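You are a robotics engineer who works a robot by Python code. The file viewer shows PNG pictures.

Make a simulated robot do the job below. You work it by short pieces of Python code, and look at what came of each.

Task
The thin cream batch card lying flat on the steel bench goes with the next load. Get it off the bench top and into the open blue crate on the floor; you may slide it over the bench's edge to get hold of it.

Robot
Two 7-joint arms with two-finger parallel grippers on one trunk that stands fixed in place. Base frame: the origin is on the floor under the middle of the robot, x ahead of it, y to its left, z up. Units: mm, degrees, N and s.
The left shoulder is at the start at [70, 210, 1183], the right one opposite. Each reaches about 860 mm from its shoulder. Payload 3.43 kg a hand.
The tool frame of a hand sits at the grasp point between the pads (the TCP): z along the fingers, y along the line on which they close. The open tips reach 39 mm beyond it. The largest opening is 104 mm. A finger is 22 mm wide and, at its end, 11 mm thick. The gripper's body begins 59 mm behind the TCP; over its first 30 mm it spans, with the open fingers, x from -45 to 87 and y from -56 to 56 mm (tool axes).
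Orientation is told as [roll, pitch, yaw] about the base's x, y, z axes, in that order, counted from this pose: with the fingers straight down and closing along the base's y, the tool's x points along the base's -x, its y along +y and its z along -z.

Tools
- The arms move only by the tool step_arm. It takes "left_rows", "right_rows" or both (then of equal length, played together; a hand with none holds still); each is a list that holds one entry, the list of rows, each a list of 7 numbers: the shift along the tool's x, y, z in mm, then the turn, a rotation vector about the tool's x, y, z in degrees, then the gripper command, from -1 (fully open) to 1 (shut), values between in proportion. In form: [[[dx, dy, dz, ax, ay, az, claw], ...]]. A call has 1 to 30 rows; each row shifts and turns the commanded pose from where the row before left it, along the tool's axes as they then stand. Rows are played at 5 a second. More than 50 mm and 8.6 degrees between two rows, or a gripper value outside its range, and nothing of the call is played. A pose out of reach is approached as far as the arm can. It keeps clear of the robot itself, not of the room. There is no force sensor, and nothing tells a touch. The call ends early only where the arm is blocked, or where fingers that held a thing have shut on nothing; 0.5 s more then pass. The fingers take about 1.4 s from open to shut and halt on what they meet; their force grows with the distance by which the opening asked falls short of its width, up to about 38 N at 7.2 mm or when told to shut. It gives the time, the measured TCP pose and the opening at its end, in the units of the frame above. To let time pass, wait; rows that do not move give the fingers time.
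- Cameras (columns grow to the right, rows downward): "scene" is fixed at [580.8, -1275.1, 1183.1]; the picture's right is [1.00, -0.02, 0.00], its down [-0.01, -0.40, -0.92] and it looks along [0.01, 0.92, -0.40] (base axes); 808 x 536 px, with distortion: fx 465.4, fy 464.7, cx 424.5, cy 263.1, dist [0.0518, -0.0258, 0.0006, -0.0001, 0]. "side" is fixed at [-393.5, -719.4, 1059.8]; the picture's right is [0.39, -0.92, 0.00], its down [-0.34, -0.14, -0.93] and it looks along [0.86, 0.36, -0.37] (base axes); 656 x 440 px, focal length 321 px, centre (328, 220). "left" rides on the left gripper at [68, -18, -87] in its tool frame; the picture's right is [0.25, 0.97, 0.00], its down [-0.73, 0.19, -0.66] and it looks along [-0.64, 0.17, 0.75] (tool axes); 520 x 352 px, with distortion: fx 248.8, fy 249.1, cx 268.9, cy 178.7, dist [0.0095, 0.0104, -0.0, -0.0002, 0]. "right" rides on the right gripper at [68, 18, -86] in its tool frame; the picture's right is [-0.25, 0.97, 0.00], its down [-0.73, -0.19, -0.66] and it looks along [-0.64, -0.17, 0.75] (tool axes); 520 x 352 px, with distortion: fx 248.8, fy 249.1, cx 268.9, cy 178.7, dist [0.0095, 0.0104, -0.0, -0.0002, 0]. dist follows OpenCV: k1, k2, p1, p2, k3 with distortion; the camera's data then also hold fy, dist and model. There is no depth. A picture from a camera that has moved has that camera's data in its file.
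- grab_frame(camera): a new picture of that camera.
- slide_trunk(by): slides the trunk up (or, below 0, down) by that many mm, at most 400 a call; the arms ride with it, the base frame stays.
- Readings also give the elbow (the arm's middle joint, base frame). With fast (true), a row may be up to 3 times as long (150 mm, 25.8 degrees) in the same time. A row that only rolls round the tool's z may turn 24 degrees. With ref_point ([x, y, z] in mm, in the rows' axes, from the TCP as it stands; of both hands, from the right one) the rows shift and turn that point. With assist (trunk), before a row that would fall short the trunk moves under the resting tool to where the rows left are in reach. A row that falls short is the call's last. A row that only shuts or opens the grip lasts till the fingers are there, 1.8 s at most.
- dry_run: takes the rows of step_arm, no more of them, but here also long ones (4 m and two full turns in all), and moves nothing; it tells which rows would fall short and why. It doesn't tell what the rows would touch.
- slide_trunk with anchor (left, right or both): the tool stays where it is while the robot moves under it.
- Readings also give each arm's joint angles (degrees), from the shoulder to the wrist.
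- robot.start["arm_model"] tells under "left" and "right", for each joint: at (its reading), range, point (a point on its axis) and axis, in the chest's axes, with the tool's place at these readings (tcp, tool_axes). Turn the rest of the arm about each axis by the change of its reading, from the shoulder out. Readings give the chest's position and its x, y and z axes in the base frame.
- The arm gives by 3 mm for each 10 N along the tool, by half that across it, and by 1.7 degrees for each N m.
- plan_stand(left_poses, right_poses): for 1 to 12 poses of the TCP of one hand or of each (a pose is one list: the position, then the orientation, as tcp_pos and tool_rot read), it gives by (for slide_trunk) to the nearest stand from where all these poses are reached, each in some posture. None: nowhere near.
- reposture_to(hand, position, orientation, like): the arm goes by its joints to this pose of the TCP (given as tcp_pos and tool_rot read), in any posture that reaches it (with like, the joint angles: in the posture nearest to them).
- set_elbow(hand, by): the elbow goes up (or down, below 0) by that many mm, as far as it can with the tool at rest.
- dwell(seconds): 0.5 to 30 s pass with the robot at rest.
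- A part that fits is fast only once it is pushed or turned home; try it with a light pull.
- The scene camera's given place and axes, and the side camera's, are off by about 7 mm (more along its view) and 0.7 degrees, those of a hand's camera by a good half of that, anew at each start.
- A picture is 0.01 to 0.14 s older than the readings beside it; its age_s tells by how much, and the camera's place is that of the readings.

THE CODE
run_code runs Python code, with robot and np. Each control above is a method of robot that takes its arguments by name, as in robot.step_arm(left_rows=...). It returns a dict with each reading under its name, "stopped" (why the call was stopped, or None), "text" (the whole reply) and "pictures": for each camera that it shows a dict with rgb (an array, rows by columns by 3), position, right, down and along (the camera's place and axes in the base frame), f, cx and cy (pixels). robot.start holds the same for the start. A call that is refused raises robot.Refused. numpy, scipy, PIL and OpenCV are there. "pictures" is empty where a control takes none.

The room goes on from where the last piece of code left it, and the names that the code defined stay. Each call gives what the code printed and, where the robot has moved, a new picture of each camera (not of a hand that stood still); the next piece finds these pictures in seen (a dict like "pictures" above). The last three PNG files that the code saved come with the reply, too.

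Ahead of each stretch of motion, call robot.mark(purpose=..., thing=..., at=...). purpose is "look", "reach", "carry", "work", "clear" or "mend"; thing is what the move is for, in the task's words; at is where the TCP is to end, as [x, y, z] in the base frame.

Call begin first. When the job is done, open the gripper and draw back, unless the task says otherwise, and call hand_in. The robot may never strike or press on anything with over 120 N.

Request:
begin()

```text
The code runs in /workdir/runs/start0.
clock: 0.0
left_tcp_pos: [511.3, -58.3, 1189.7]
left_tool_rot: [0.1, -0.1, 0.0]
left_opening: 103.8
left_joint angles: [136.2, -15.0, -120.8, 56.9, -83.9, 59.7, 152.1]
left_elbow: [312.4, 90.7, 1413.1]
right_tcp_pos: [370.3, -436.9, 1093.4]
right_tool_rot: [0.2, 0.1, 0.0]
right_opening: 103.8
right_joint angles: [-9.6, 127.4, 13.3, 116.0, -72.9, 33.0, 128.8]
right_elbow: [131.5, -487.1, 1398.2]
trunk travel left (down, up): [-677.0, 263.0]
chest position: [4.6, -2.9, 1182.1]
chest axes: [[1.0, 0.0004, -0.0033], [-0.0004, 1.0, 0.0024], [0.0033, -0.0024, 1.0]]
at 0 s; pictures: scene, right, left, side
```

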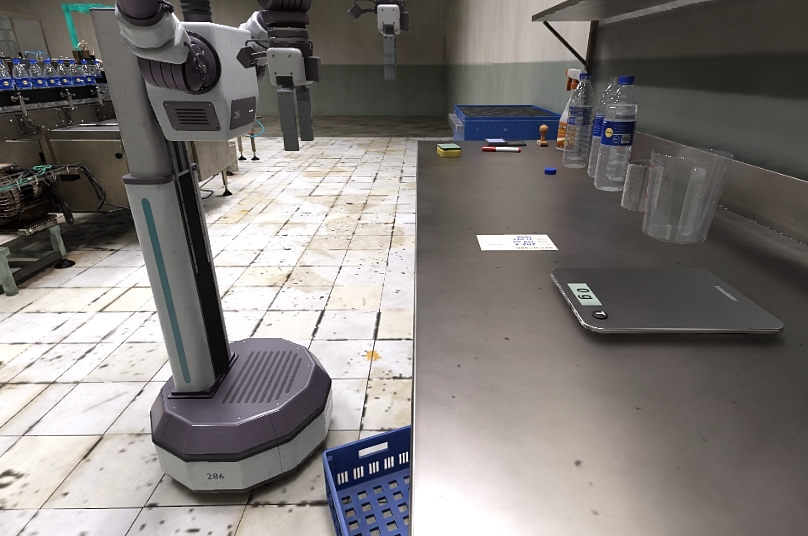

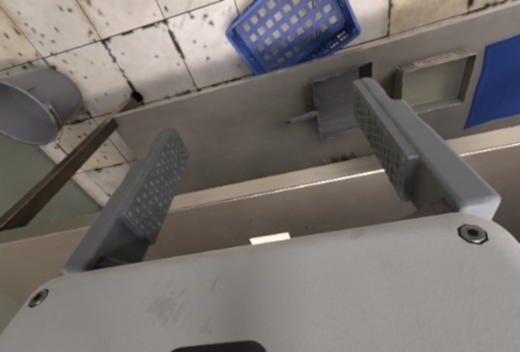

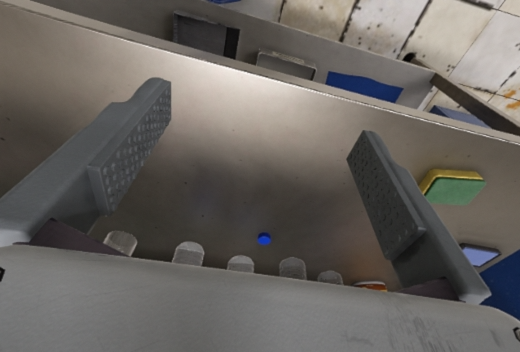

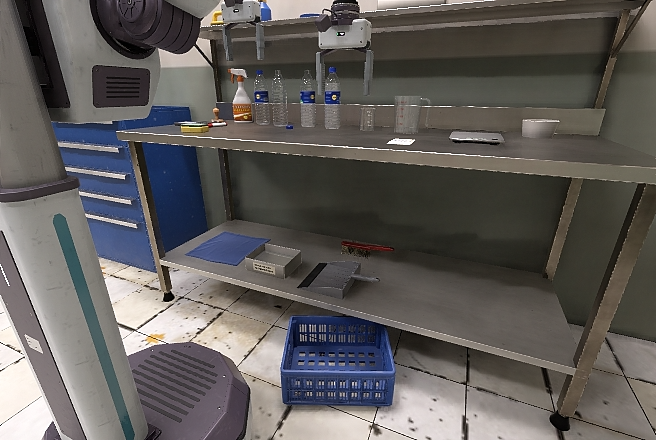

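```python
import cv2, json
from PIL import Image
S=robot.start
print({k:v for k,v in S.items() if k not in('pictures','text')})
P=S['pictures']
for k,p in P.items():
    print(k,{a:b for a,b in p.items() if a!='rgb'})
def crop(p,x0,y0,x1,y1,s,name):
    im=Image.fromarray(np.asarray(p['rgb']).astype(np.uint8)).crop((x0,y0,x1,y1)).resize(((x1-x0)*s,(y1-y0)*s),Image.BICUBIC)
    im.save(name)
crop(P['scene'],400,200,600,290,6,'a.png')
crop(P['side'],350,110,520,180,7,'b.png')
crop(P['side'],250,290,430,430,6,'c.png')
```

```text
{'stopped': None, 'clock': 0.0, 'left_tcp_pos': [511.3, -58.3, 1189.7], 'left_tool_rot': [0.1, -0.1, 0.0], 'left_opening': 103.8, 'left_joint angles': [136.2, -15.0, -120.8, 56.9, -83.9, 59.7, 152.1], 'left_elbow': [312.4, 90.7, 1413.1], 'right_tcp_pos': [370.3, -436.9, 1093.4], 'right_tool_rot': [0.2, 0.1, 0.0], 'right_opening': 103.8, 'right_joint angles': [-9.6, 127.4, 13.3, 116.0, -72.9, 33.0, 128.8], 'right_elbow': [131.5, -487.1, 1398.2], 'trunk travel left (down, up)': [-677.0, 263.0], 'chest position': [4.6, -2.9, 1182.1], 'chest axes': [[1.0, 0.0004, -0.0033], [-0.0004, 1.0, 0.0024], [0.0033, -0.0024, 1.0]], 'arm_model': {'left': {'at': [136.16, -14.95, -120.76, 56.92, -83.95, 59.73, 152.12], 'range': [[-66.0, 170.0], [-23.0, 147.0], [-147.0, 147.0], [2.0, 144.0], [-84.0, 84.0], [-115.0, 115.0], [-172.0, 172.0]], 'point': [[66.1, 141.7, 0.1], [66.1, 212.4, 0.0], [137.2, 185.0, 74.5], [309.6, 96.1, 232.9], [444.7, -83.3, 248.7], [502.7, -52.9, 210.7], [503.1, -53.1, 155.7]], 'axis': [[0.0, -1.0, 0.0024], [-0.7235, 0.0017, 0.6903], [-0.6669, 0.2564, -0.6996], [0.7128, 0.4929, -0.4989], [-0.4405, -0.239, -0.8654], [-0.4675, 0.884, -0.0061], [-0.006, 0.0038, 1.0]], 'slides': [False, False, False, False, False, False, False], 'tcp': [503.9, -53.7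, 11.3], 'tool_axes': [[-1.0, 0.0001, -0.006], [0.0002, 1.0, -0.0038], [0.006, -0.0038, -1.0]]}, 'right': {'at': [-9.57, 127.43, 13.33, 115.99, -72.88, 33.02, 128.82], 'range': [[-66.0, 170.0], [-23.0, 147.0], [-147.0, 147.0], [2.0, 144.0], [-84.0, 84.0], [-115.0, 115.0], [-172.0, 172.0]], 'point': [[66.1, -136.0, 0.8], [66.1, -206.7, 1.0], [76.7, -291.1, 65.1], [131.3, -483.9, 215.3], [336.0, -398.0, 177.5], [362.2, -430.4, 114.2], [362.5, -430.6, 59.2]], 'axis': [[0.0, -1.0, 0.0024], [-0.9866, 0.0004, 0.1629], [0.099, -0.7926, 0.6016], [-0.1016, 0.5933, 0.7985], [0.5228, -0.6511, 0.5503], [0.779, 0.6271, 0.0019], [0.0055, -0.0038, -1.0]], 'slides': [False, False, False, False, False, False, False], 'tcp': [363.3, -431.2, -85.2], 'tool_axes': [[-1.0, -0.0003, -0.0055], [-0.0003, 1.0, -0.0038], [0.0055, -0.0038, -1.0]]}}}
scene {'position': array([  580.8, -1275.1,  1183.1]), 'right': array([ 0.9999, -0.0154,  0.    ]), 'down': array([-0.0062, -0.399 , -0.9169]), 'along': array([ 0.0142,  0.9168, -0.399 ]), 'f': 465.4, 'cx': 424.5, 'cy': 263.1, 'fy': 464.7, 'dist': array([ 0.0518, -0.0258,  0.0006, -0.0001,  0.    ]), 'model': 'radial', 'age_s': 0.049}
right {'position': array([ 301.7, -417.6, 1179.1]), 'right': array([2.525e-01, 9.676e-01, 2.000e-04]), 'down': array([ 0.7296, -0.1905,  0.6567]), 'along': array([ 0.6355, -0.1657, -0.7541]), 'f': 248.8, 'cx': 268.9, 'cy': 178.7, 'fy': 249.1, 'dist': array([ 0.0095,  0.0104, -0.    , -0.0002,  0.    ]), 'model': 'radial', 'age_s': 0.035}
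left {'position': array([ 444.1,  -75.9, 1276.2]), 'right': array([-2.531e-01,  9.674e-01,  9.000e-04]), 'down': array([0.7298, 0.1903, 0.6566]), 'along': array([ 0.6351,  0.1669, -0.7542]), 'f': 248.8, 'cx': 268.9, 'cy': 178.7, 'fy': 249.1, 'dist': array([ 0.0095,  0.0104, -0.    , -0.0002,  0.    ]), 'model': 'radial', 'age_s': 0.049}
side {'position': array([-393.5, -719.4, 1059.8]), 'right': array([ 0.3857, -0.9226,  0.    ]), 'down': array([-0.3428, -0.1433, -0.9284]), 'along': array([ 0.8566,  0.3581, -0.3715]), 'f': 321.3, 'cx': 328.0, 'cy': 220.0, 'age_s': 0.04}
at 0 s; pictures: a.png, b.png, c.png
```

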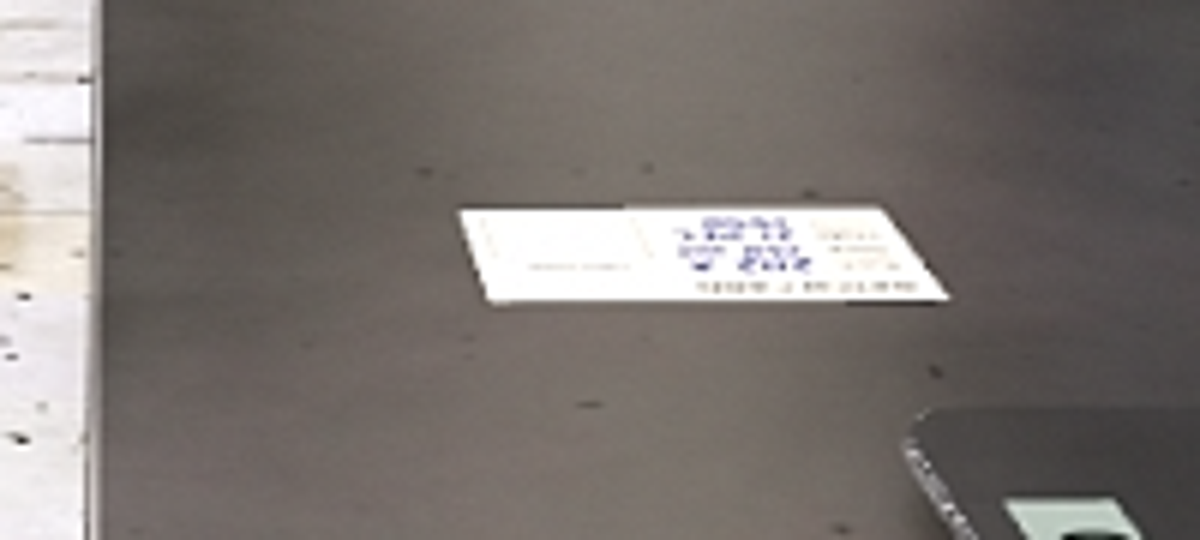

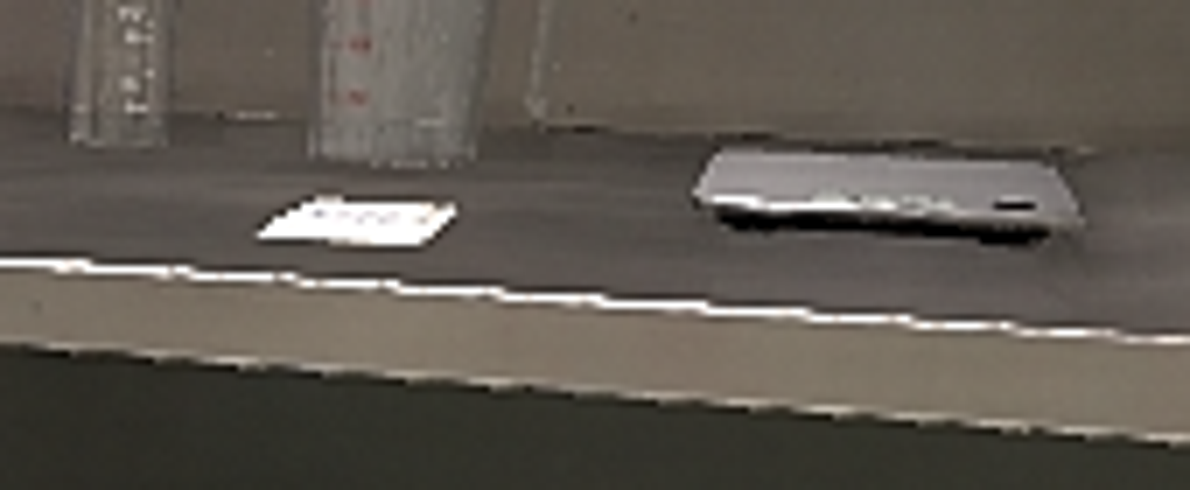

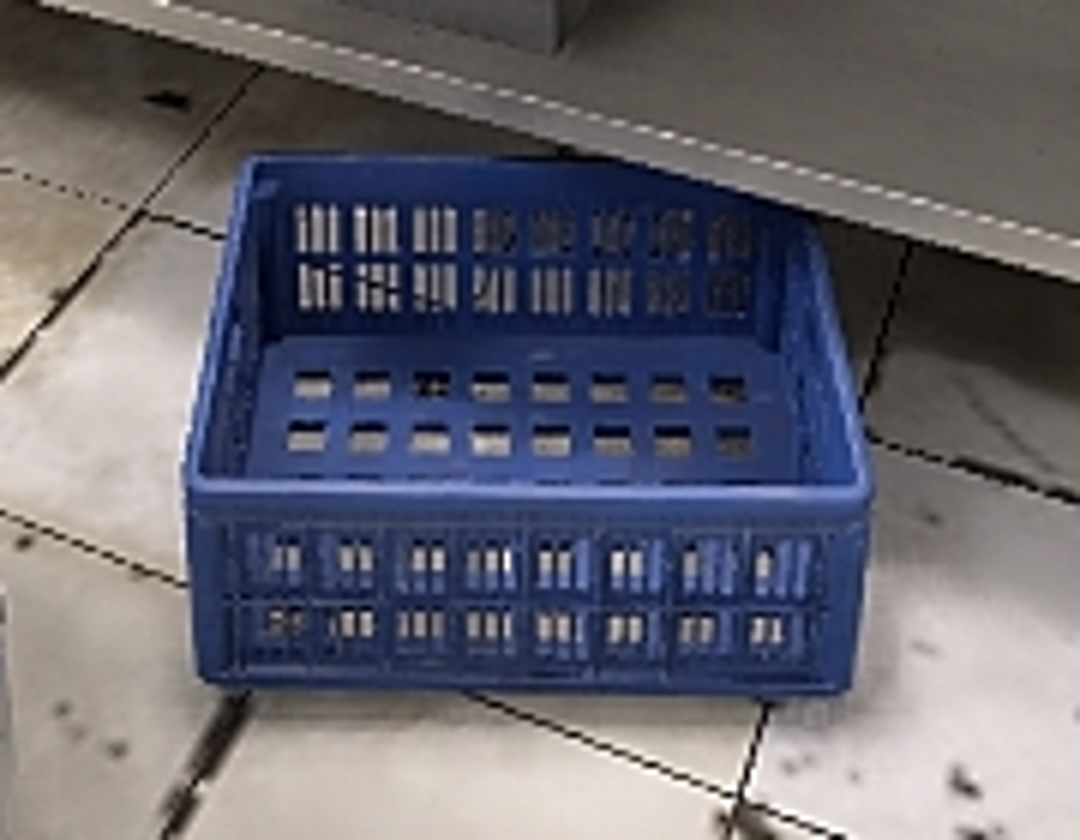

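```python
from scipy.spatial.transform import Rotation as Rot
def K(p): return np.array([[p['f'],0,p['cx']],[0,p.get('fy',p['f']),p['cy']],[0,0,1.]])
def D(p): return np.array(p.get('dist',np.zeros(5)),float)
def ray(p,u,v):
    n=cv2.undistortPoints(np.array([[[u,v]]],float),K(p),D(p))[0,0]
    d=n[0]*np.array(p['right'])+n[1]*np.array(p['down'])+np.array(p['along'])
    return np.array(p['position'],float),d/np.linalg.norm(d)
def proj(p,X):
    X=np.atleast_2d(np.array(X,float))-p['position']
    c=np.stack([X@p['right'],X@p['down'],X@p['along']],1)
    return cv2.projectPoints(c,np.zeros(3),np.zeros(3),K(p),D(p))[0][:,0]
def tri(*rs):
    A=np.zeros((3,3));b=np.zeros(3)
    for o,d in rs:
        M=np.eye(3)-np.outer(d,d);A+=M;b+=M@o
    X=np.linalg.solve(A,b)
    return X,[round(float(np.linalg.norm(np.cross(X-o,d))),1) for o,d in rs]
def onz(p,u,v,z):
    o,d=ray(p,u,v);return o+d*(z-o[2])/d[2]
def onx(p,u,v,x):
    o,d=ray(p,u,v);return o+d*(x-o[0])/d[0]
np.set_printoptions(precision=1,suppress=True)
def cp(x0,y0,s,u,v): return (x0+u/s-0.5,y0+v/s-0.5)
sc=[cp(400,200,6,*a) for a in[(457,209),(881,207),(953,299),(490,303)]]
sd=[cp(350,110,7,*a) for a in[(256,238),(305,198),(460,203),(422,247)]]
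for a,b in zip(sc,sd):
    print(tri(ray(P['scene'],*a),ray(P['side'],*b)))
crop(P['right'],200,170,340,270,7,'a.png')
crop(P['right'],200,0,380,100,6,'b.png')
crop(P['scene'],300,410,440,536,6,'c.png')
```

```text
(array([ 686.3, -478.7,  896. ]), [2.8, 2.8])
(array([ 815.6, -475.1,  896.7]), [4.9, 4.9])
(array([ 815. , -555. ,  898.5]), [4.8, 4.8])
(array([ 686.4, -556.7,  896.5]), [2.6, 2.6])
at 0 s; pictures: a.png, b.png, c.png
```

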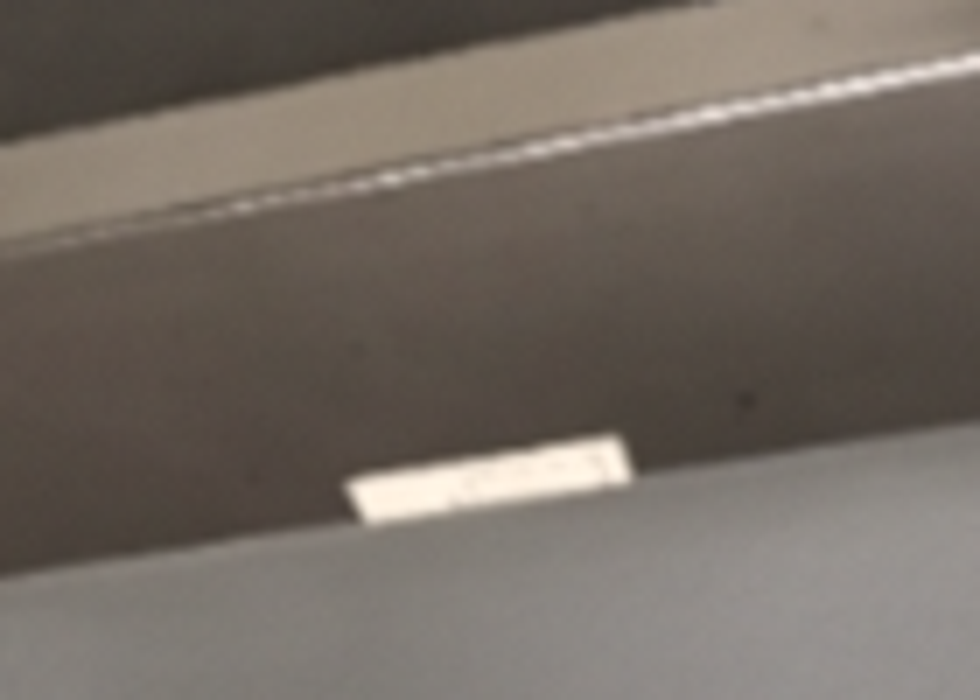

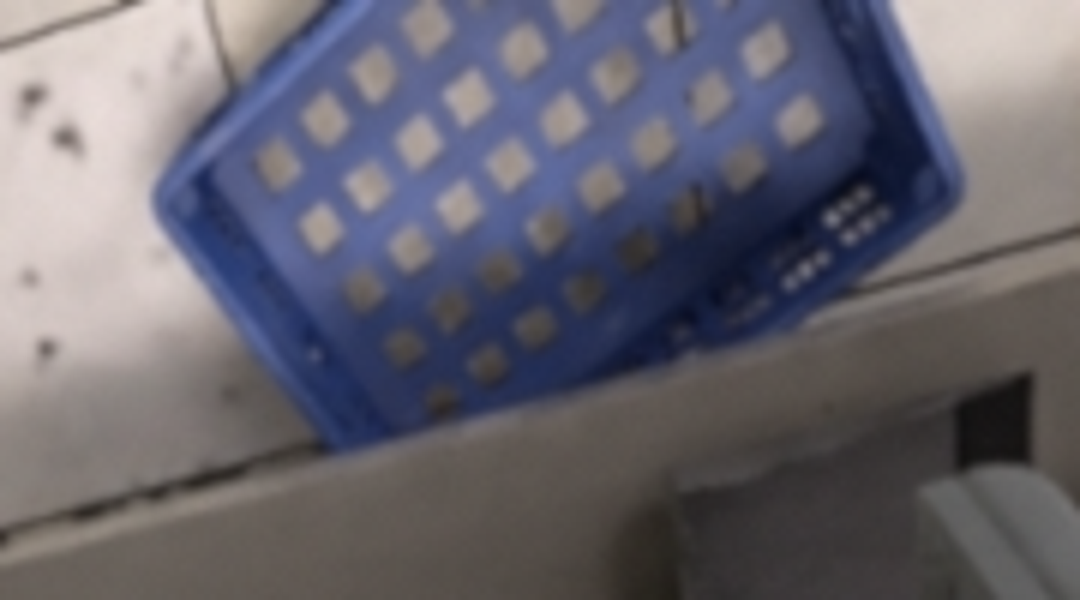

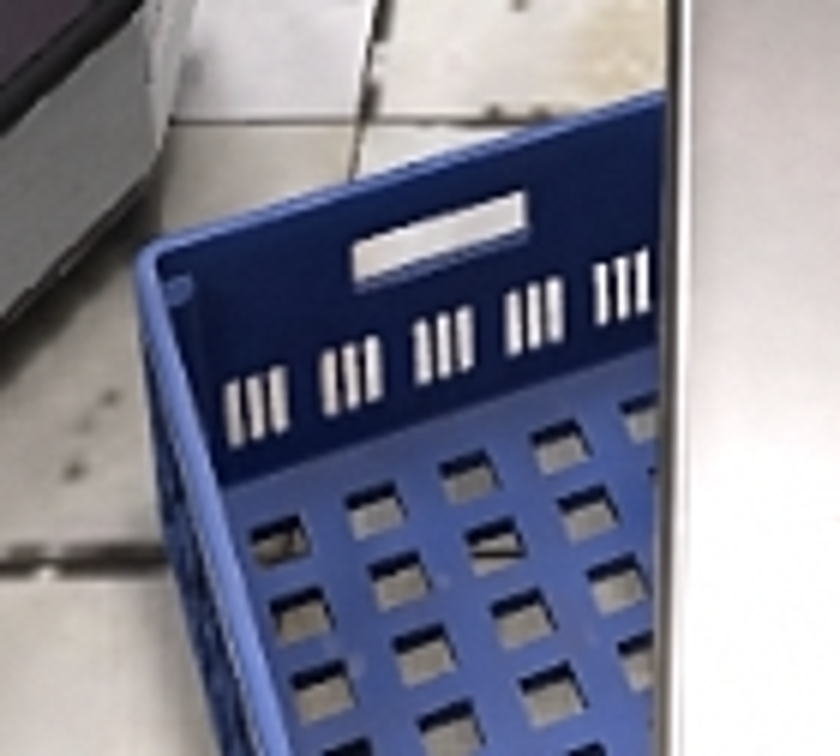

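```python
r1=cp(200,170,7,619,432); r2=cp(200,170,7,342,484)
print(tri(ray(P['scene'],*sc[0]),ray(P['side'],*sd[0]),ray(P['right'],*r1)))
print(tri(ray(P['scene'],*sc[3]),ray(P['side'],*sd[3]),ray(P['right'],*r2)))
print(tri(ray(P['scene'],*sc[0]),ray(P['right'],*r1)))
print(tri(ray(P['scene'],*sc[3]),ray(P['right'],*r2)))
for z in (890,897,904):
    print('z',z)
    print(' card scene',[onz(P['scene'],*a,z) for a in sc])
    print(' card right',[onz(P['right'],*a,z) for a in (r1,r2)])
    print(' edge scene',[onz(P['scene'],*a,z) for a in (cp(400,200,6,97,10),cp(400,200,6,90,530),cp(300,410,6,664,740),(417.5,141))])
    print(' edge right',[onz(P['right'],*a,z) for a in (cp(200,170,7,60,243),cp(200,170,7,960,66))])
    print(' edge side',[onz(P['side'],*a,z) for a in (cp(350,110,7,30,262),cp(350,110,7,1160,338))])
print('lower edge', onx(P['side'],*cp(350,110,7,600,390),578),onx(P['side'],*cp(350,110,7,600,300),578), onx(P['right'],*cp(200,170,7,400,63),578),onx(P['right'],*cp(200,170,7,400,178),578))
# crate
c_side=[cp(250,290,6,*a) for a in [(190,485),(248,157),(800,160),(870,492)]]
print(tri(ray(P['side'],*c_side[0]),ray(P['scene'],*cp(300,410,6,140,248))))
print(tri(ray(P['side'],*c_side[1]),ray(P['right'],*cp(200,0,6,965,195))))
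print(tri(ray(P['side'],*c_side[3]),ray(P['right'],*cp(200,0,6,150,197))))
for z in (150,170): print([onz(P['side'],*a,z) for a in c_side])
print([onz(P['side'],*cp(250,290,6,*a),0) for a in [(200,688),(850,697)]])
```

```text
(array([ 683.7, -479.2,  894.3]), [2.7, 4.8, 4.8])
(array([ 684.2, -557.3,  895.2]), [2.3, 4.2, 3.8])
(array([ 684.6, -479.2,  890.9]), [2.8, 2.8])
(array([ 684.9, -558. ,  892.5]), [2.1, 2.1])
z 890
 card scene [array([ 687.4, -470.3,  890. ]), array([ 817. , -470.9,  890. ]), array([ 817.8, -546.7,  890. ]), array([ 687.6, -547.6,  890. ])]
 card right [array([ 681.3, -479.5,  890. ]), array([ 684.8, -558.9,  890. ])]
 edge scene [array([ 576.6, -248. ,  890. ]), array([ 575.8, -688.7,  890. ]), array([  574.6, -1056.3,   890. ]), array([582.3, 610.4, 890. ])]
 edge right [array([ 574.6, -595. ,  890. ]), array([ 572.2, -380.2,  890. ])]
 edge side [array([ 628.9, -384.1,  890. ]), array([ 622.9, -853.8,  890. ])]
z 897
 card scene [array([ 684.8, -489.5,  897. ]), array([ 811.4, -490.1,  897. ]), array([ 812.2, -564.1,  897. ]), array([ 685.1, -565. ,  897. ])]
 card right [array([ 672.2, -478. ,  897. ]), array([ 675.6, -555.4,  897. ])]
 edge scene [array([ 576.7, -272.6,  897. ]), array([ 575.9, -702.7,  897. ]), array([  574.7, -1061.5,   897. ]), array([582.3, 565.4, 897. ])]
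 edge right [array([ 568. , -590.7,  897. ]), array([ 565.6, -381.1,  897. ])]
 edge side [array([ 586.7, -397.9,  897. ]), array([ 581. , -848.2,  897. ])]
z 904
 card scene [array([ 682.3, -508.8,  904. ]), array([ 805.8, -509.3,  904. ]), array([ 806.5, -581.5,  904. ]), array([ 682.5, -582.4,  904. ])]
 card right [array([ 663. , -476.5,  904. ]), array([ 666.3, -552. ,  904. ])]
 edge scene [array([ 576.8, -297.1,  904. ]), array([ 576.1, -716.7,  904. ]), array([  574.9, -1066.8,   904. ]), array([582.3, 520.4, 904. ])]
 edge right [array([ 561.4, -586.4,  904. ]), array([ 559.1, -382. ,  904. ])]
 edge side [array([ 544.6, -411.8,  904. ]), array([ 539.1, -842.7,  904. ])]
lower edge [ 578.  -649.9  861.4] [ 578.  -645.5  898.1] [ 578.  -512.2  844.1] [ 578.  -510.6  886. ]
(array([ 310.2, -255.1,  166.2]), [7.3, 7.3])
(array([ 562.5, -154.4,  188. ]), [3.0, 3.0])
(array([ 444.3, -613.3,  185.7]), [1.7, 1.7])
[array([ 329., -239.,  150.]), array([ 603.3, -126.6,  150. ]), array([ 755.1, -498.4,  150. ]), array([ 477.5, -607.4,  150. ])]
[array([ 313.1, -249.6,  170. ]), array([ 581.4, -139.7,  170. ]), array([ 729.9, -503.2,  170. ]), array([ 458.4, -609.9,  170. ])]
[array([ 317.1, -243.6,    0. ]), array([ 463.6, -609.8,    0. ])]
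at 0 s; pictures: none, as the robot has not moved
```

```python
R0=np.diag([-1.,1,-1])
def Rof(rpy): return Rot.from_euler('xyz',rpy,degrees=True).as_matrix()@R0
def rpyof(R): return Rot.from_matrix(R@R0.T).as_euler('xyz',degrees=True)
def Ry(a): return Rot.from_euler('y',a,degrees=True).as_matrix()
def Rz(a): return Rot.from_euler('z',a,degrees=True).as_matrix()
def Rt(tilt,roll=90,head=0): return Rz(head)@Ry(-tilt)@Rz(roll)@R0
def rows_from(p,R,poses):
    rows=[]
    for (q,Q,g) in poses:
        d=R.T@(np.array(q)-p); a=Rot.from_matrix(R.T@Q).as_rotvec(degrees=True)
        rows.append([float(x) for x in (*d,*a,g)]); p=np.array(q,float);R=Q
    return rows
AM=S['arm_model']
def fk(h,q,full=False):
    m=AM[h];T=np.eye(4);pts=[]
    for i in range(7):
        a=np.array(m['axis'][i]);a/=np.linalg.norm(a);pt=np.array(m['point'][i])
        pts.append(T[:3,:3]@pt+T[:3,3])
        Rm=Rot.from_rotvec(a*np.radians(q[i]-m['at'][i])).as_matrix()
        Ti=np.eye(4);Ti[:3,:3]=Rm;Ti[:3,3]=pt-Rm@pt;T=T@Ti
    p=T[:3,:3]@np.array(m['tcp'])+T[:3,3];R=T[:3,:3]@np.array(m['tool_axes']).T
    return (p,R,np.array(pts)) if full else (p,R)
p0=np.array(S['right_tcp_pos']);Rr=Rof(S['right_tool_rot'])
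for roll in (90,-90):
  for tilt in (15,25,35,45):
    Q=Rt(tilt,roll);c=np.array([748,-518,895.])-39*Q[:,2]
    poses=[(c+[0,0,50],Q,1),(c,Q,1),(c+[-155,0,0],Q,1),(c+[-185,0,40],Q,0),([470,-518,895],Rt(88,roll),0),([531,-518,895],Rt(88,roll),0)]
    r=robot.dry_run(right_rows=[rows_from(p0,Rr,poses)])
    print(roll,tilt,r['text'])
```

```text
90 15 right hand would fall short: row 1, 2, 3 (row 1: joint 1, 2 at its end (1 is at the shoulder); short by 96.0 mm and 22.0 degrees; another posture of the arm reaches the last pose; with assist the robot looks for a place from which the rows are in reach)
90 25 right hand would fall short: row 1, 2, 3 (row 1: joint 1, 2 at its end (1 is at the shoulder); short by 38.0 mm and 8.0 degrees; another posture of the arm reaches the last pose; with assist the robot looks for a place from which the rows are in reach)
90 35 right hand would fall short: row 1, 2, 3 (row 1: joint 1, 2 at its end (1 is at the shoulder); short by 9.0 mm and 2.0 degrees; another posture of the arm reaches the last pose; with assist the robot looks for a place from which the rows are in reach)
90 45 right hand would fall short: row 2 (row 2: joint 1 at its end (1 is at the shoulder); short by 45.0 mm and 0.0 degrees; another posture of the arm reaches the last pose; with assist the robot looks for a place from which the rows are in reach)
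-90 15 right hand would fall short: row 1, 2, 3, 4, 5, 6 (row 1: joint 1, 2, 7 at its end (1 is at the shoulder); short by 103.0 mm and 24.0 degrees; another posture of the arm reaches the last pose; with assist the robot looks for a place from which the rows are in reach)
-90 25 right hand would fall short: row 1, 2, 3, 4, 5, 6 (row 1: joint 1, 7 at its end (1 is at the shoulder); short by 90.0 mm and 22.0 degrees; another posture of the arm reaches the last pose; with assist the robot looks for a place from which the rows are in reach)
-90 35 right hand would fall short: row 1, 2, 3, 4, 5, 6 (row 1: joint 1, 7 at its end (1 is at the shoulder); short by 92.0 mm and 23.0 degrees; another posture of the arm reaches the last pose; with assist the robot looks for a place from which the rows are in reach)
-90 45 right hand would fall short: row 1, 2, 3, 4, 5, 6 (row 1: joint 1, 7 at its end (1 is at the shoulder); short by 95.0 mm and 24.0 degrees; another posture of the arm reaches the last pose; with assist the robot looks for a place from which the rows are in reach)
at 0 s; pictures: scene, side
```

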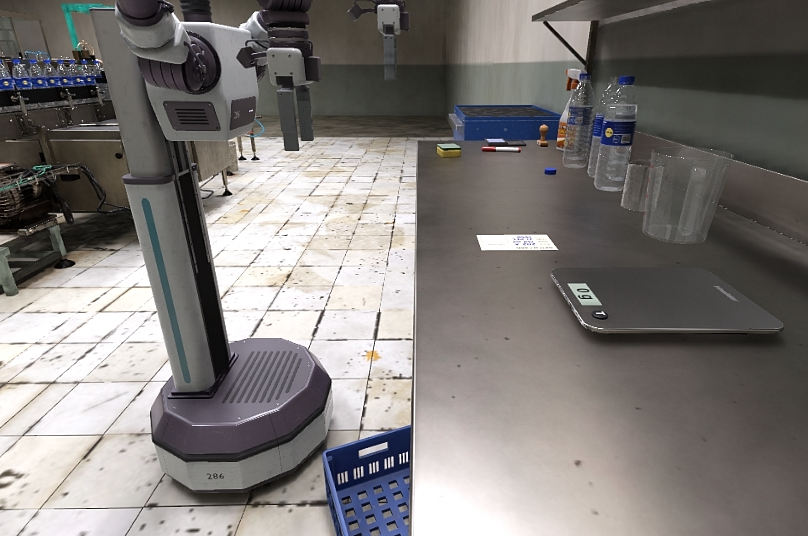

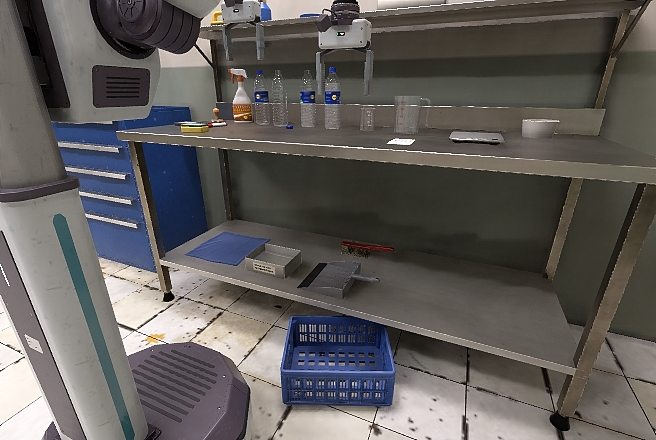

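```python
from scipy.optimize import least_squares
Cp=np.array(S['chest position']);Ca=np.array(S['chest axes']).T
def fkb(h,q,dz=0):
    p,R,pts=fk(h,q,True);o=Cp+[0,0,dz]
    return Ca@p+o,Ca@R,pts@Ca.T+o
print(fkb('right',S['right_joint angles']))
def ik(h,p,R,q0,dz=0,w=0.02):
    rg=np.array(AM[h]['range'])
    def f(q):
        a,B,_=fkb(h,q,dz)
        return np.r_[a-p,3*Rot.from_matrix(B@R.T).as_rotvec(degrees=True),w*(q-q0)]
    s=least_squares(f,np.clip(q0,rg[:,0]+.1,rg[:,1]-.1),bounds=(rg[:,0],rg[:,1]),max_nfev=60)
    return s.x,np.linalg.norm(s.fun[:6])
rng=np.random.default_rng(0)
def survey(p,R,dz=0,n=25):
    rg=np.array(AM['right']['range']);out=[]
    for i in range(n):
        q,e=ik('right',np.array(p,float),R,rng.uniform(rg[:,0],rg[:,1]),dz,0.005)
        if e<1: out.append((q,fkb('right',q,dz)[2][3]))
    out.sort(key=lambda t:t[1][2])
    for q,e in out: print('  ',q.round(0),e.round(0))
Q=Rt(40);c=np.array([748,-518,895.])-39*Q[:,2]
print('press');survey(c,Q)
print('grasp');survey([531,-518,895],Rt(88))
print('crate');survey([480,-400,140],Rt(30),-500)
```

```text
(array([ 367.6, -433.9, 1094.3]), array([[-1., -0.,  0.],
       [-0.,  1., -0.],
       [-0., -0., -1.]]), array([[  70.8, -138.9, 1182.4],
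       [  70.8, -209.6, 1182.4],
       [  81.7, -294.2, 1246.2],
       [ 136.9, -487.4, 1395.6],
       [ 341.4, -401.4, 1357.2],
       [ 367.3, -433.6, 1293.7],
       [ 367.4, -433.7, 1238.7]]))
press
   [  60.   15.   42.   50.   11.  -75. -144.] [ 375. -319. 1033.]
   [ 58.  30.  21.  40. -45. -62. -80.] [ 341. -397. 1044.]
   [ 60.  34.  10.  36. -51. -53. -68.] [ 337. -414. 1062.]
   [  67.   13.   48.   45.   35.  -68. -172.] [ 393. -310. 1069.]
   [ 61.  36.   2.  34. -53. -48. -62.] [ 335. -421. 1072.]
   [ 65.  40. -15.  32. -56. -36. -51.] [ 335. -432. 1094.]
   [ 68.  42. -25.  31. -57. -29. -45.] [ 335. -436. 1104.]
   [ 73.  44. -48.  32. -56. -15. -32.] [ 335. -442. 1124.]
   [ 79.  14.  69.  35.  53. -50. 159.] [ 404. -322. 1126.]
   [ 79.  14.  69.  35.  53. -50. 159.] [ 404. -322. 1126.]
   [ 77.  46. -62.  34. -53.  -7. -23.] [ 334. -445. 1134.]
   [ 82.  47. -81.  38. -48.   2. -11.] [ 331. -451. 1149.]
   [ 85.  16.  87.  32.  56. -34. 144.] [ 402. -338. 1153.]
   [  90.   48. -106.   44.  -37.   11.    6.] [ 330. -454. 1173.]
   [ 102.   44. -147.   50.  -13.   19.   34.] [ 338. -443. 1212.]
grasp
   [ 21.  11.  74.  85. -77. -22. -84.] [ 202. -304.  865.]
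   [-14.  45.  14.  94.  -5.   5. -44.] [  38. -465.  936.]
   [-16.  49.   9.  94.   1.   5. -41.] [  38. -479.  952.]
   [  63.    7.  103.   87.   67. -115.  102.] [ 378. -285. 1017.]
   [  63.    7.  103.   87.   67. -115.  102.] [ 378. -285. 1017.]
   [  66.    7.  109.   90.   55. -112.  108.] [ 387. -282. 1034.]
   [ -7.  70. -31.  92.  36.  -0. -21.] [  80. -538. 1044.]
   [  70.    7.  114.   92.   41. -111.  116.] [ 394. -282. 1051.]
   [  44.   76. -104.   89.   58.   -9.   -9.] [ 143. -548. 1096.]
   [  45.   76. -105.   89.   59.   -9.   -9.] [ 144. -548. 1097.]
   [  45.   76. -106.   89.   59.   -9.   -8.] [ 145. -548. 1098.]
   [  56.   75. -121.   88.   63.  -12.   -6.] [ 159. -546. 1105.]
   [  69.   72. -141.   87.   69.  -16.   -3.] [ 183. -541. 1115.]
   [  73.   70. -147.   86.   72.  -18.   -1.] [ 192. -539. 1119.]
crate
   [  10.   -1.   48.   85.  -35.  -66. -103.] [ 152. -223.  336.]
   [  0.  29.   7.  84. -42. -45. -48.] [ 102. -386.  374.]
   [ 37. -16.  79.  85.  27. -68. 165.] [ 284. -138.  406.]
   [  6.  47. -23.  85. -33. -34. -25.] [ 123. -461.  436.]
   [  7.  48. -26.  85. -32. -33. -23.] [ 127. -466.  441.]
   [  7.  49. -27.  85. -32. -33. -22.] [ 127. -467.  442.]
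   [ 12.  53. -38.  85. -28. -31. -16.] [ 141. -481.  462.]
   [ 58. -10. 108.  83.  44. -56. 121.] [ 365. -174.  484.]
   [ 58. -10. 109.  83.  44. -56. 121.] [ 365. -174.  485.]
   [ 21.  57. -56.  86. -23. -28.  -8.] [ 163. -495.  490.]
   [ 22.  58. -57.  86. -22. -28.  -7.] [ 165. -496.  492.]
   [ 65.  -5. 122.  83.  44. -50. 107.] [ 387. -204.  518.]
   [ 35.  60. -78.  86. -16. -26.   1.] [ 191. -503.  519.]
   [ 67.  -3. 127.  83.  44. -48. 102.] [ 393. -216.  529.]
   [  51.   60. -105.   87.   -9.  -25.   11.] [ 226. -501.  549.]
   [ 72.   3. 137.  84.  41. -43.  92.] [ 401. -246.  553.]
   [ 76.   9. 147.  84.  38. -39.  83.] [ 403. -280.  574.]
   [  74.   50. -147.   87.    5.  -24.   31.] [ 295. -471.  592.]
   [  74.   50. -147.   87.    5.  -24.   31.] [ 295. -471.  592.]
at 0 s; pictures: none, as the robot has not moved
```

```python
q0=np.array(S['right_joint angles'])
for pre,like in (([650,-518,1010],[60,60,-60,50,-30,-10,-10]),([650,-518,1010],[75,62,-90,55,-20,0,0]),([620,-518,1020],[40,65,-40,60,-30,-10,-10])):
    q1,e=ik('right',np.array(pre,float),Rt(40),np.array(like,float));print(q1,e)
    for t in np.linspace(0,1,9):
        p,R,pts=fkb('right',q0+(q1-q0)*t);print('  ',p,(R[:,2]*100).round(),pts[3])
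for tilt in (30,35,40):
    Q=Rt(tilt);c=np.array([748,-518,901.])-39*Q[:,2]
    print(tilt,ik('right',c,Q,np.array([80,47,-80,38,-48,2,-11.])))
print(rpyof(Rt(40)))
print('scale',[onz(P['scene'],*a,912) for a in [(552,269),(707,269),(783,330),(583,330)]])
print('jug',onz(P['scene'],642,232,893),onz(P['scene'],622,206,893))
```

```text
[ 78.7  62.6 -59.5  67.7 -66.1 -13.1  -3.8] 0.007305564406680466
   [ 367.6 -433.9 1094.3] [   0.   -0. -100.] [ 136.9 -487.4 1395.6]
   [ 382.6 -486.5 1094.9] [ 19.   5. -98.] [  96.7 -518.1 1358.8]
   [ 396.5 -531.8 1081.8] [ 34.   8. -94.] [  73.2 -541.6 1311.9]
   [ 415.8 -564.4 1057.2] [ 45.   9. -89.] [  68.6 -557.1 1261.4]
   [ 445.6 -581.  1027.3] [ 52.  10. -85.] [  83.1 -564.4 1213.9]
   [ 487.  -581.2 1000.4] [ 57.  10. -82.] [ 114.1 -563.3 1175.9]
   [ 538.  -567.5  984.7] [ 60.   9. -80.] [ 157.5 -554.  1152.6]
   [ 594.2 -544.6  986.5] [ 62.   6. -78.] [ 207.3 -536.9 1147.2]
   [ 650. -518. 1010.] [ 64.   0. -77.] [ 257.  -512.7 1160.9]
[ 95.   64.6 -89.2  70.9 -55.9  -3.8   5. ] 0.007200494107556076
   [ 367.6 -433.9 1094.3] [   0.   -0. -100.] [ 136.9 -487.4 1395.6]
   [ 373.7 -488.9 1089.3] [ 17.   7. -98.] [  90.5 -518.3 1359.3]
   [ 382.1 -531.9 1067.3] [ 31.  12. -94.] [  63.6 -541.9 1311. ]
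   [ 400.7 -558.1 1033.5] [ 42.  15. -90.] [  58.9 -557.4 1259.1]
   [ 433.5 -566.2  997.3] [ 49.  18. -85.] [  75.8 -564.7 1212.4]
   [ 479.8 -559.1  969.3] [ 53.  18. -82.] [ 110.4 -563.7 1178.7]
   [ 535.3 -543.3  958.1] [ 57.  17. -81.] [ 156.3 -555.1 1163.8]
   [ 594.  -526.9  970.1] [ 60.  11. -79.] [ 205.4 -539.3 1170.5]
   [ 650. -518. 1010.] [ 64.   0. -77.] [ 249.5 -517.4 1198.5]
[ 68.8  64.8 -42.1  74.9 -73.8 -18.4  -2.8] 0.012204756594658736
   [ 367.6 -433.9 1094.3] [   0.   -0. -100.] [ 136.9 -487.4 1395.6]
   [ 383.6 -481.7 1097. ] [ 18.   3. -98.] [ 100.4 -516.7 1360.7]
   [ 397.8 -523.8 1089.2] [ 33.   4. -94.] [  77.9 -539.5 1317. ]
   [ 415.4 -555.8 1071.7] [ 44.   5. -90.] [  71.5 -555.2 1269.5]
   [ 440.7 -574.6 1048.7] [ 52.   5. -86.] [  81.5 -563.5 1223.3]
   [ 475.4 -578.8 1026.2] [ 57.   5. -82.] [ 106.4 -564.2 1183.7]
   [ 519.1 -569.1 1010.5] [ 60.   4. -80.] [ 143.6 -557.4 1155. ]
   [ 568.7 -547.7 1007.2] [ 62.   3. -78.] [ 188.7 -543.3 1140.6]
   [ 620. -518. 1020.] [ 64.   0. -77.] [ 237.  -522.2 1142.2]
30 (array([  91.7,   31.8, -132.8,   17.2,  -37.7,   38.9,   15.1]), np.float64(0.11039934965905294))
35 (array([ 88. ,  38.5, -94.4,  21.5, -52.1,  13.4, -11.1]), np.float64(0.04381685804450783))
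40 (array([ 82.1,  47.5, -80.2,  38.6, -49. ,   1.1, -11.4]), np.float64(0.0003692862568810965))
[-40.   0.  90.]
scale [array([ 770.3, -675.8,  912. ]), array([ 985.2, -678.6,  912. ]), array([ 974.9, -839. ,  912. ]), array([ 760.6, -838. ,  912. ])]
jug [ 990.3 -471.9  893. ] [1020.8 -306.5  893. ]
at 0 s; pictures: none, as the robot has not moved
```

```python
pre=[655,-518,1005]
q1,e=ik('right',np.array(pre,float),Rt(40),np.array([50,60,-50,60,-30,-10,-10.]));print(q1,e)
robot.mark(purpose="reach",thing="batch card",at=pre)
r=robot.reposture_to(hand="right",position=pre,orientation=[-40,0,90],like=[float(x) for x in q1])
print(r['text'])
```

```text
[ 74.7  60.6 -52.   65.2 -67.8 -16.1  -7.3] 0.009697352490895827
clock: 3.4
left_tcp_pos: [511.5, -59.6, 1190.3]
left_tool_rot: [0.1, 0.0, 0.0]
left_opening: 103.8
left_joint angles: [136.2, -15.1, -120.7, 56.6, -84.6, 59.8, 151.5]
left_elbow: [314.6, 91.2, 1415.1]
right_tcp_pos: [656.1, -518.3, 1003.8]
right_tool_rot: [-40.0, -0.1, 89.9]
right_opening: 103.8
right_joint angles: [73.8, 60.8, -50.2, 66.5, -68.5, -17.1, -6.8]
right_elbow: [260.4, -509.1, 1147.1]
trunk travel left (down, up): [-677.0, 263.0]
chest position: [5.3, -2.6, 1182.7]
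chest axes: [[1.0, 0.0, -0.004], [0.0, 1.0, 0.0028], [0.004, -0.0028, 1.0]]
at 3 s; pictures: scene, right, side
```

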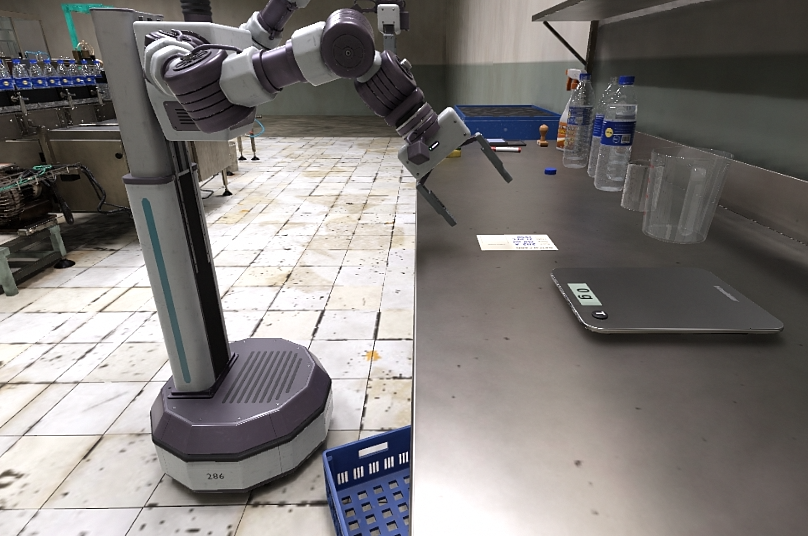

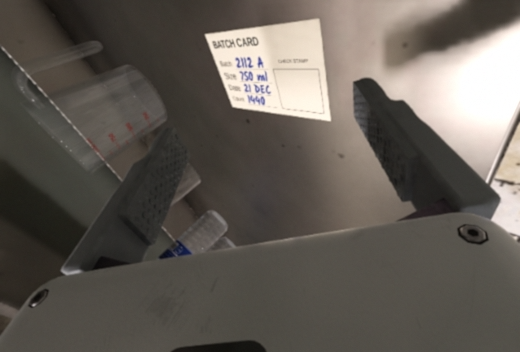

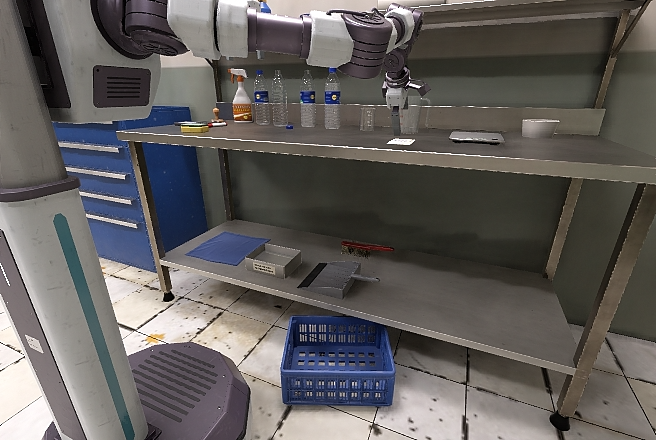

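```python
P1=dict(seen);r_1=r
def quad(p,seed,thr=None,roi=None):
    g=cv2.cvtColor(np.asarray(p['rgb']).astype(np.uint8),cv2.COLOR_RGB2GRAY).astype(np.float32)
    from scipy.ndimage import map_coordinates
    seed=np.array(seed,float);L=[]
    for i in range(4):
        a,b=seed[i],seed[(i+1)%4];t=(b-a)/np.linalg.norm(b-a);n=np.array([-t[1],t[0]]);pts=[]
        for s in np.linspace(.12,.88,25):
            o=a+(b-a)*s;k=np.arange(-3,3.01,.25);xy=o+k[:,None]*n
            v=map_coordinates(g,[xy[:,1],xy[:,0]],order=1);d=np.abs(np.gradient(v));d=np.clip(d-.4*d.max(),0,None)
            pts.append(o+n*(k*d).sum()/d.sum())
        vx,vy,x,y=cv2.fitLine(np.array(pts,np.float32),cv2.DIST_HUBER,0,.01,.01)[:,0]
        L.append(np.cross([x,y,1],[x+vx*50,y+vy*50,1]))
    out=[]
    for i in range(4):
        c=np.cross(L[i-1],L[i]);out.append(c[:2]/c[2])
    return np.array(out)
h1=quad(P1['right'],[(331,121),(233,107),(204,33),(319,18)]);print(h1)
for i in range(4): print(tri(ray(P['scene'],*sc[i]),ray(P['side'],*sd[i]),ray(P1['right'],*h1[i])))
print(tri(ray(P['right'],*r1),ray(P1['right'],*h1[0])),tri(ray(P['right'],*r2),ray(P1['right'],*h1[3])))
for z in (886,890,894,898):
    X=np.array([onz(P1['right'],*a,z) for a in h1]);print(z,X[:,:2].tolist() and X[:,:2].ravel(),np.linalg.norm(X-np.roll(X,-1,0),axis=1))
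crop(P1['scene'],400,110,560,260,6,'a.png')
crop(P1['side'],370,70,440,170,9,'b.png')
crop(P1['right'],0,0,520,352,2,'c.png')
for rr,PP in ((S,P),(r_1,P1)):
  pp=np.array(rr['right_tcp_pos']);RR=Rof(rr['right_tool_rot'])
  for y in (52,-52):
    T=[pp+RR@np.array([x,y,39]) for x in (11,-11)]
    print(y,T[0],{k:proj(PP[k],T).ravel() for k in ('scene','side','right')})
```

```text
[[330.5 121. ]
 [232.  106.8]
 [204.   33.7]
 [319.   18. ]]
(array([ 687.4, -478.2,  896.3]), [3.4, 2.3, 1.4])
(array([ 815.6, -475.9,  896.8]), [4.7, 5.1, 1.0])
(array([ 815. , -554.1,  898.1]), [4.8, 4.9, 1.1])
(array([ 687.7, -554.8,  896.5]), [3.5, 2.4, 2.2])
(array([ 687.5, -477.9,  890.8]), [4.8, 4.8]) (array([ 686.5, -555.6,  893.5]), [4.8, 4.8])
886 [ 695.5 -470.3  831.4 -469.4  831.5 -550.6  695.8 -550.6] [135.9  81.3 135.7  80.3]
890 [ 692.9 -473.   825.7 -472.1  825.7 -551.5  693.3 -551.4] [132.7  79.4 132.5  78.4]
894 [ 690.4 -475.8  819.9 -474.9  820.  -552.4  690.7 -552.3] [129.6  77.5 129.3  76.5]
898 [ 687.8 -478.5  814.2 -477.7  814.2 -553.2  688.1 -553.2] [126.4  75.6 126.1  74.7]
52 [ 359.2 -384.8 1054.6] {'scene': array([297. , 135.4, 309. , 135.4]), 'side': array([320.3,  93.8, 323.9,  93.7]), 'right': array([361.3,  86.7, 361.8, 124.8])}
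-52 [ 359.2 -488.8 1054.2] {'scene': array([282.1, 145. , 295.7, 145. ]), 'side': array([362.2,  94.1, 364.9,  94. ]), 'right': array([173.8, 132.3, 191.2, 162.1])}
52 [ 641.3 -529.2  940.5] {'scene': array([453.7, 218.2, 452.8, 214.2]), 'side': array([399.9, 132.8, 392.9, 132.4]), 'right': array([360.4,  89. , 361. , 126.6])}
-52 [ 721.  -529.4 1007.3] {'scene': array([504. , 178.5, 501.7, 175.4]), 'side': array([406.5, 108.8, 399.7, 108.7]), 'right': array([174.5, 134.1, 191.7, 163.5])}
at 3 s; pictures: a.png, b.png, c.png
```

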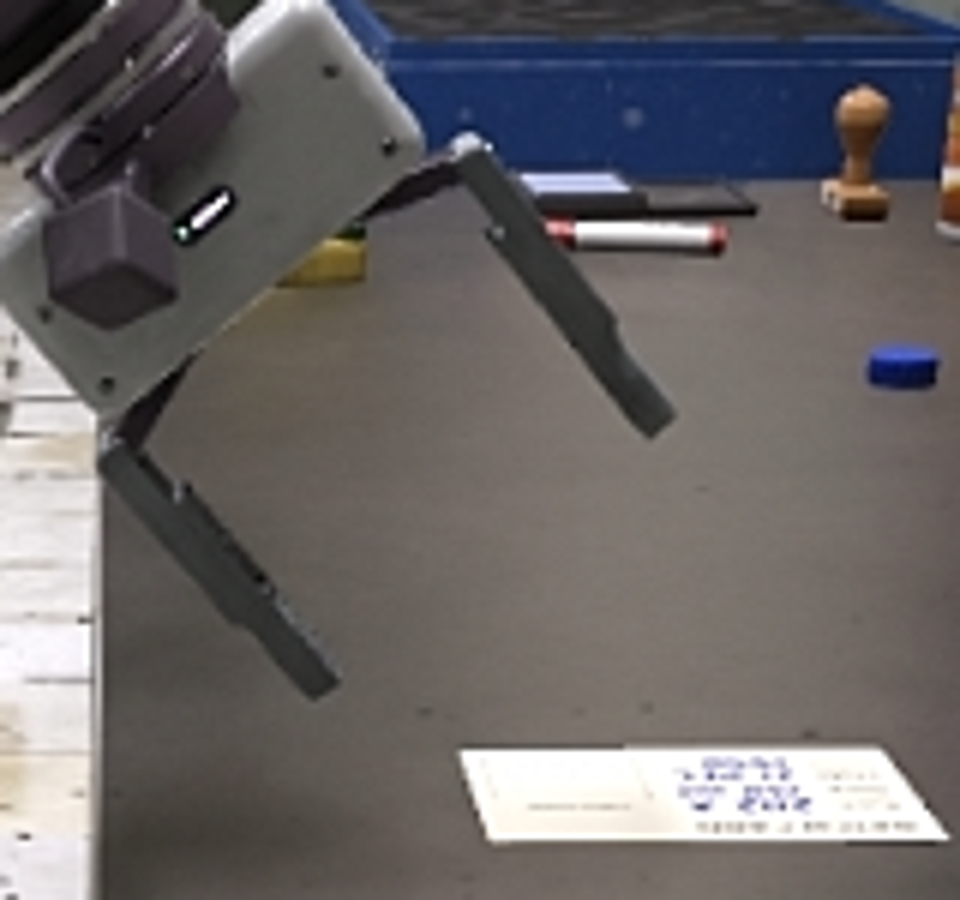

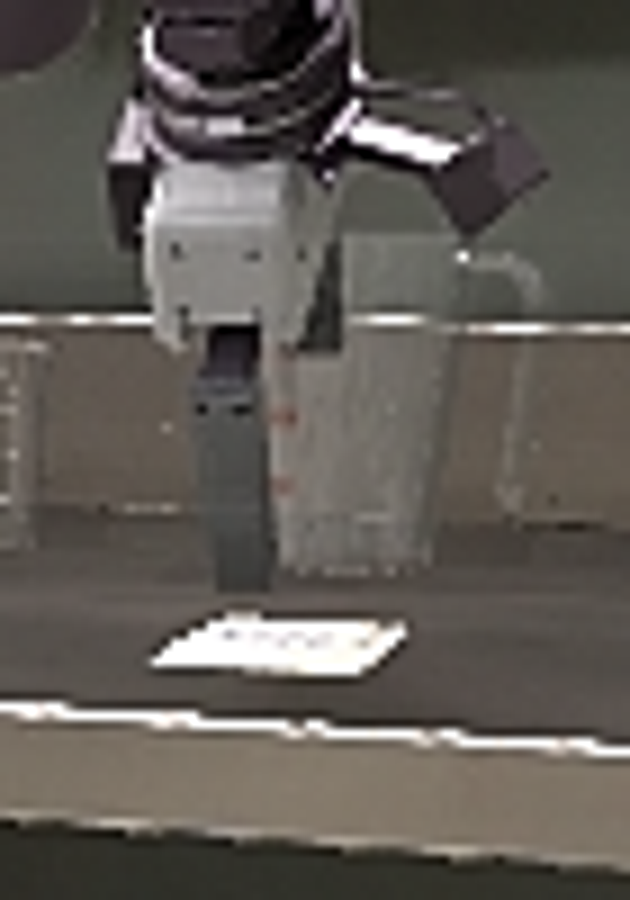

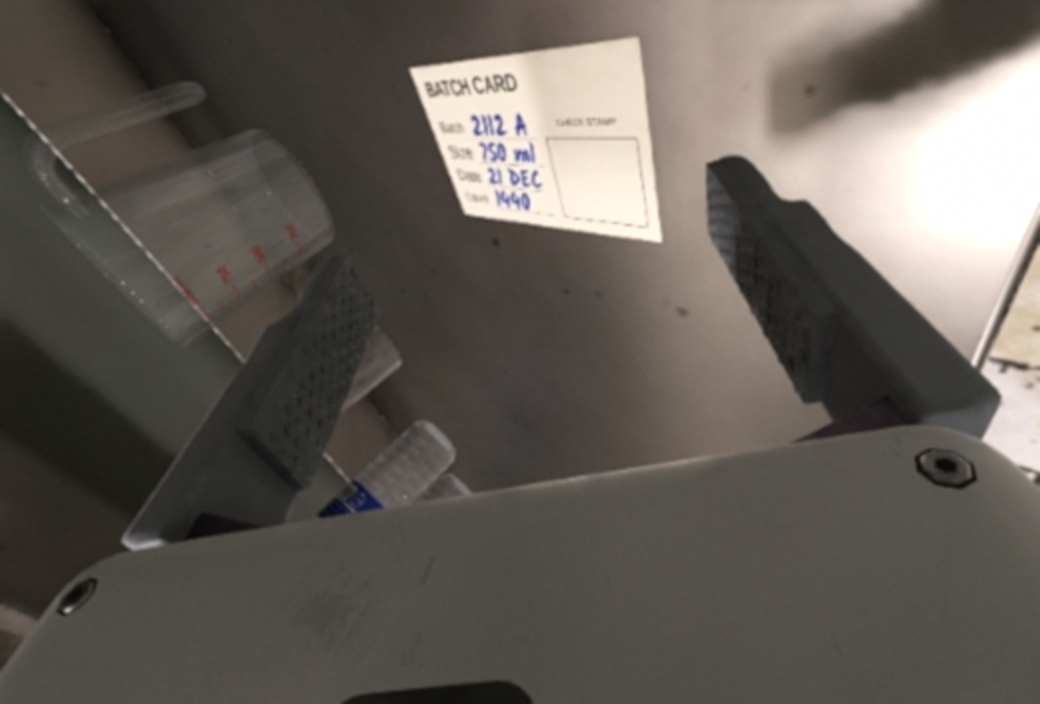

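```python
cur_p=np.array(pre,float);cur_R=Rt(40)
def play(poses,dry=False,**kw):
    global cur_p,cur_R
    rows=rows_from(cur_p,cur_R,poses)
    if dry:
        t=robot.dry_run(right_rows=[rows])['text'];print(t);return t
    r=robot.step_arm(right_rows=[rows],**kw)
    cur_p=np.array(poses[-1][0],float);cur_R=poses[-1][1]
    print('cmd',cur_p,rpyof(cur_R),'stopped',r['stopped']);print(r['text'])
    return r
goal=np.array([720,-516,978.])
poses=[]
for t in np.linspace(0,1,9)[1:]:
    s=np.sin(t*np.pi/2);q=cur_p+(goal-cur_p)*np.array([s,s,t**2.5])
    poses.append((q,Rt(40),1))
t=play(poses,dry=True)
if 'fall short' not in t:
    robot.mark(purpose="reach",thing="batch card",at=goal.tolist())
    r=play(poses)
```

```text
every row is in reach
cmd [ 720. -516.  978.] [-40.   0.  90.] stopped None
clock: 6.3
left_tcp_pos: [511.6, -59.5, 1190.3]
left_tool_rot: [0.1, 0.0, 0.0]
left_opening: 103.8
left_joint angles: [136.2, -15.1, -120.6, 56.6, -84.6, 59.7, 151.6]
left_elbow: [315.9, 93.4, 1418.6]
right_tcp_pos: [719.9, -517.2, 978.7]
right_tool_rot: [-40.0, -0.2, 89.7]
right_opening: 0.3
right_joint angles: [79.7, 48.4, -55.4, 41.3, -61.6, -14.8, -20.7]
right_elbow: [320.8, -457.0, 1151.1]
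right joints allow a turn about the tool's z of: [360.0, -200.0]
trunk travel left (down, up): [-677.0, 263.0]
chest position: [5.6, -2.4, 1182.7]
chest axes: [[1.0, 0.0, -0.0043], [0.0, 1.0, 0.0026], [0.0043, -0.0026, 1.0]]
at 6 s; pictures: scene, right, side
```

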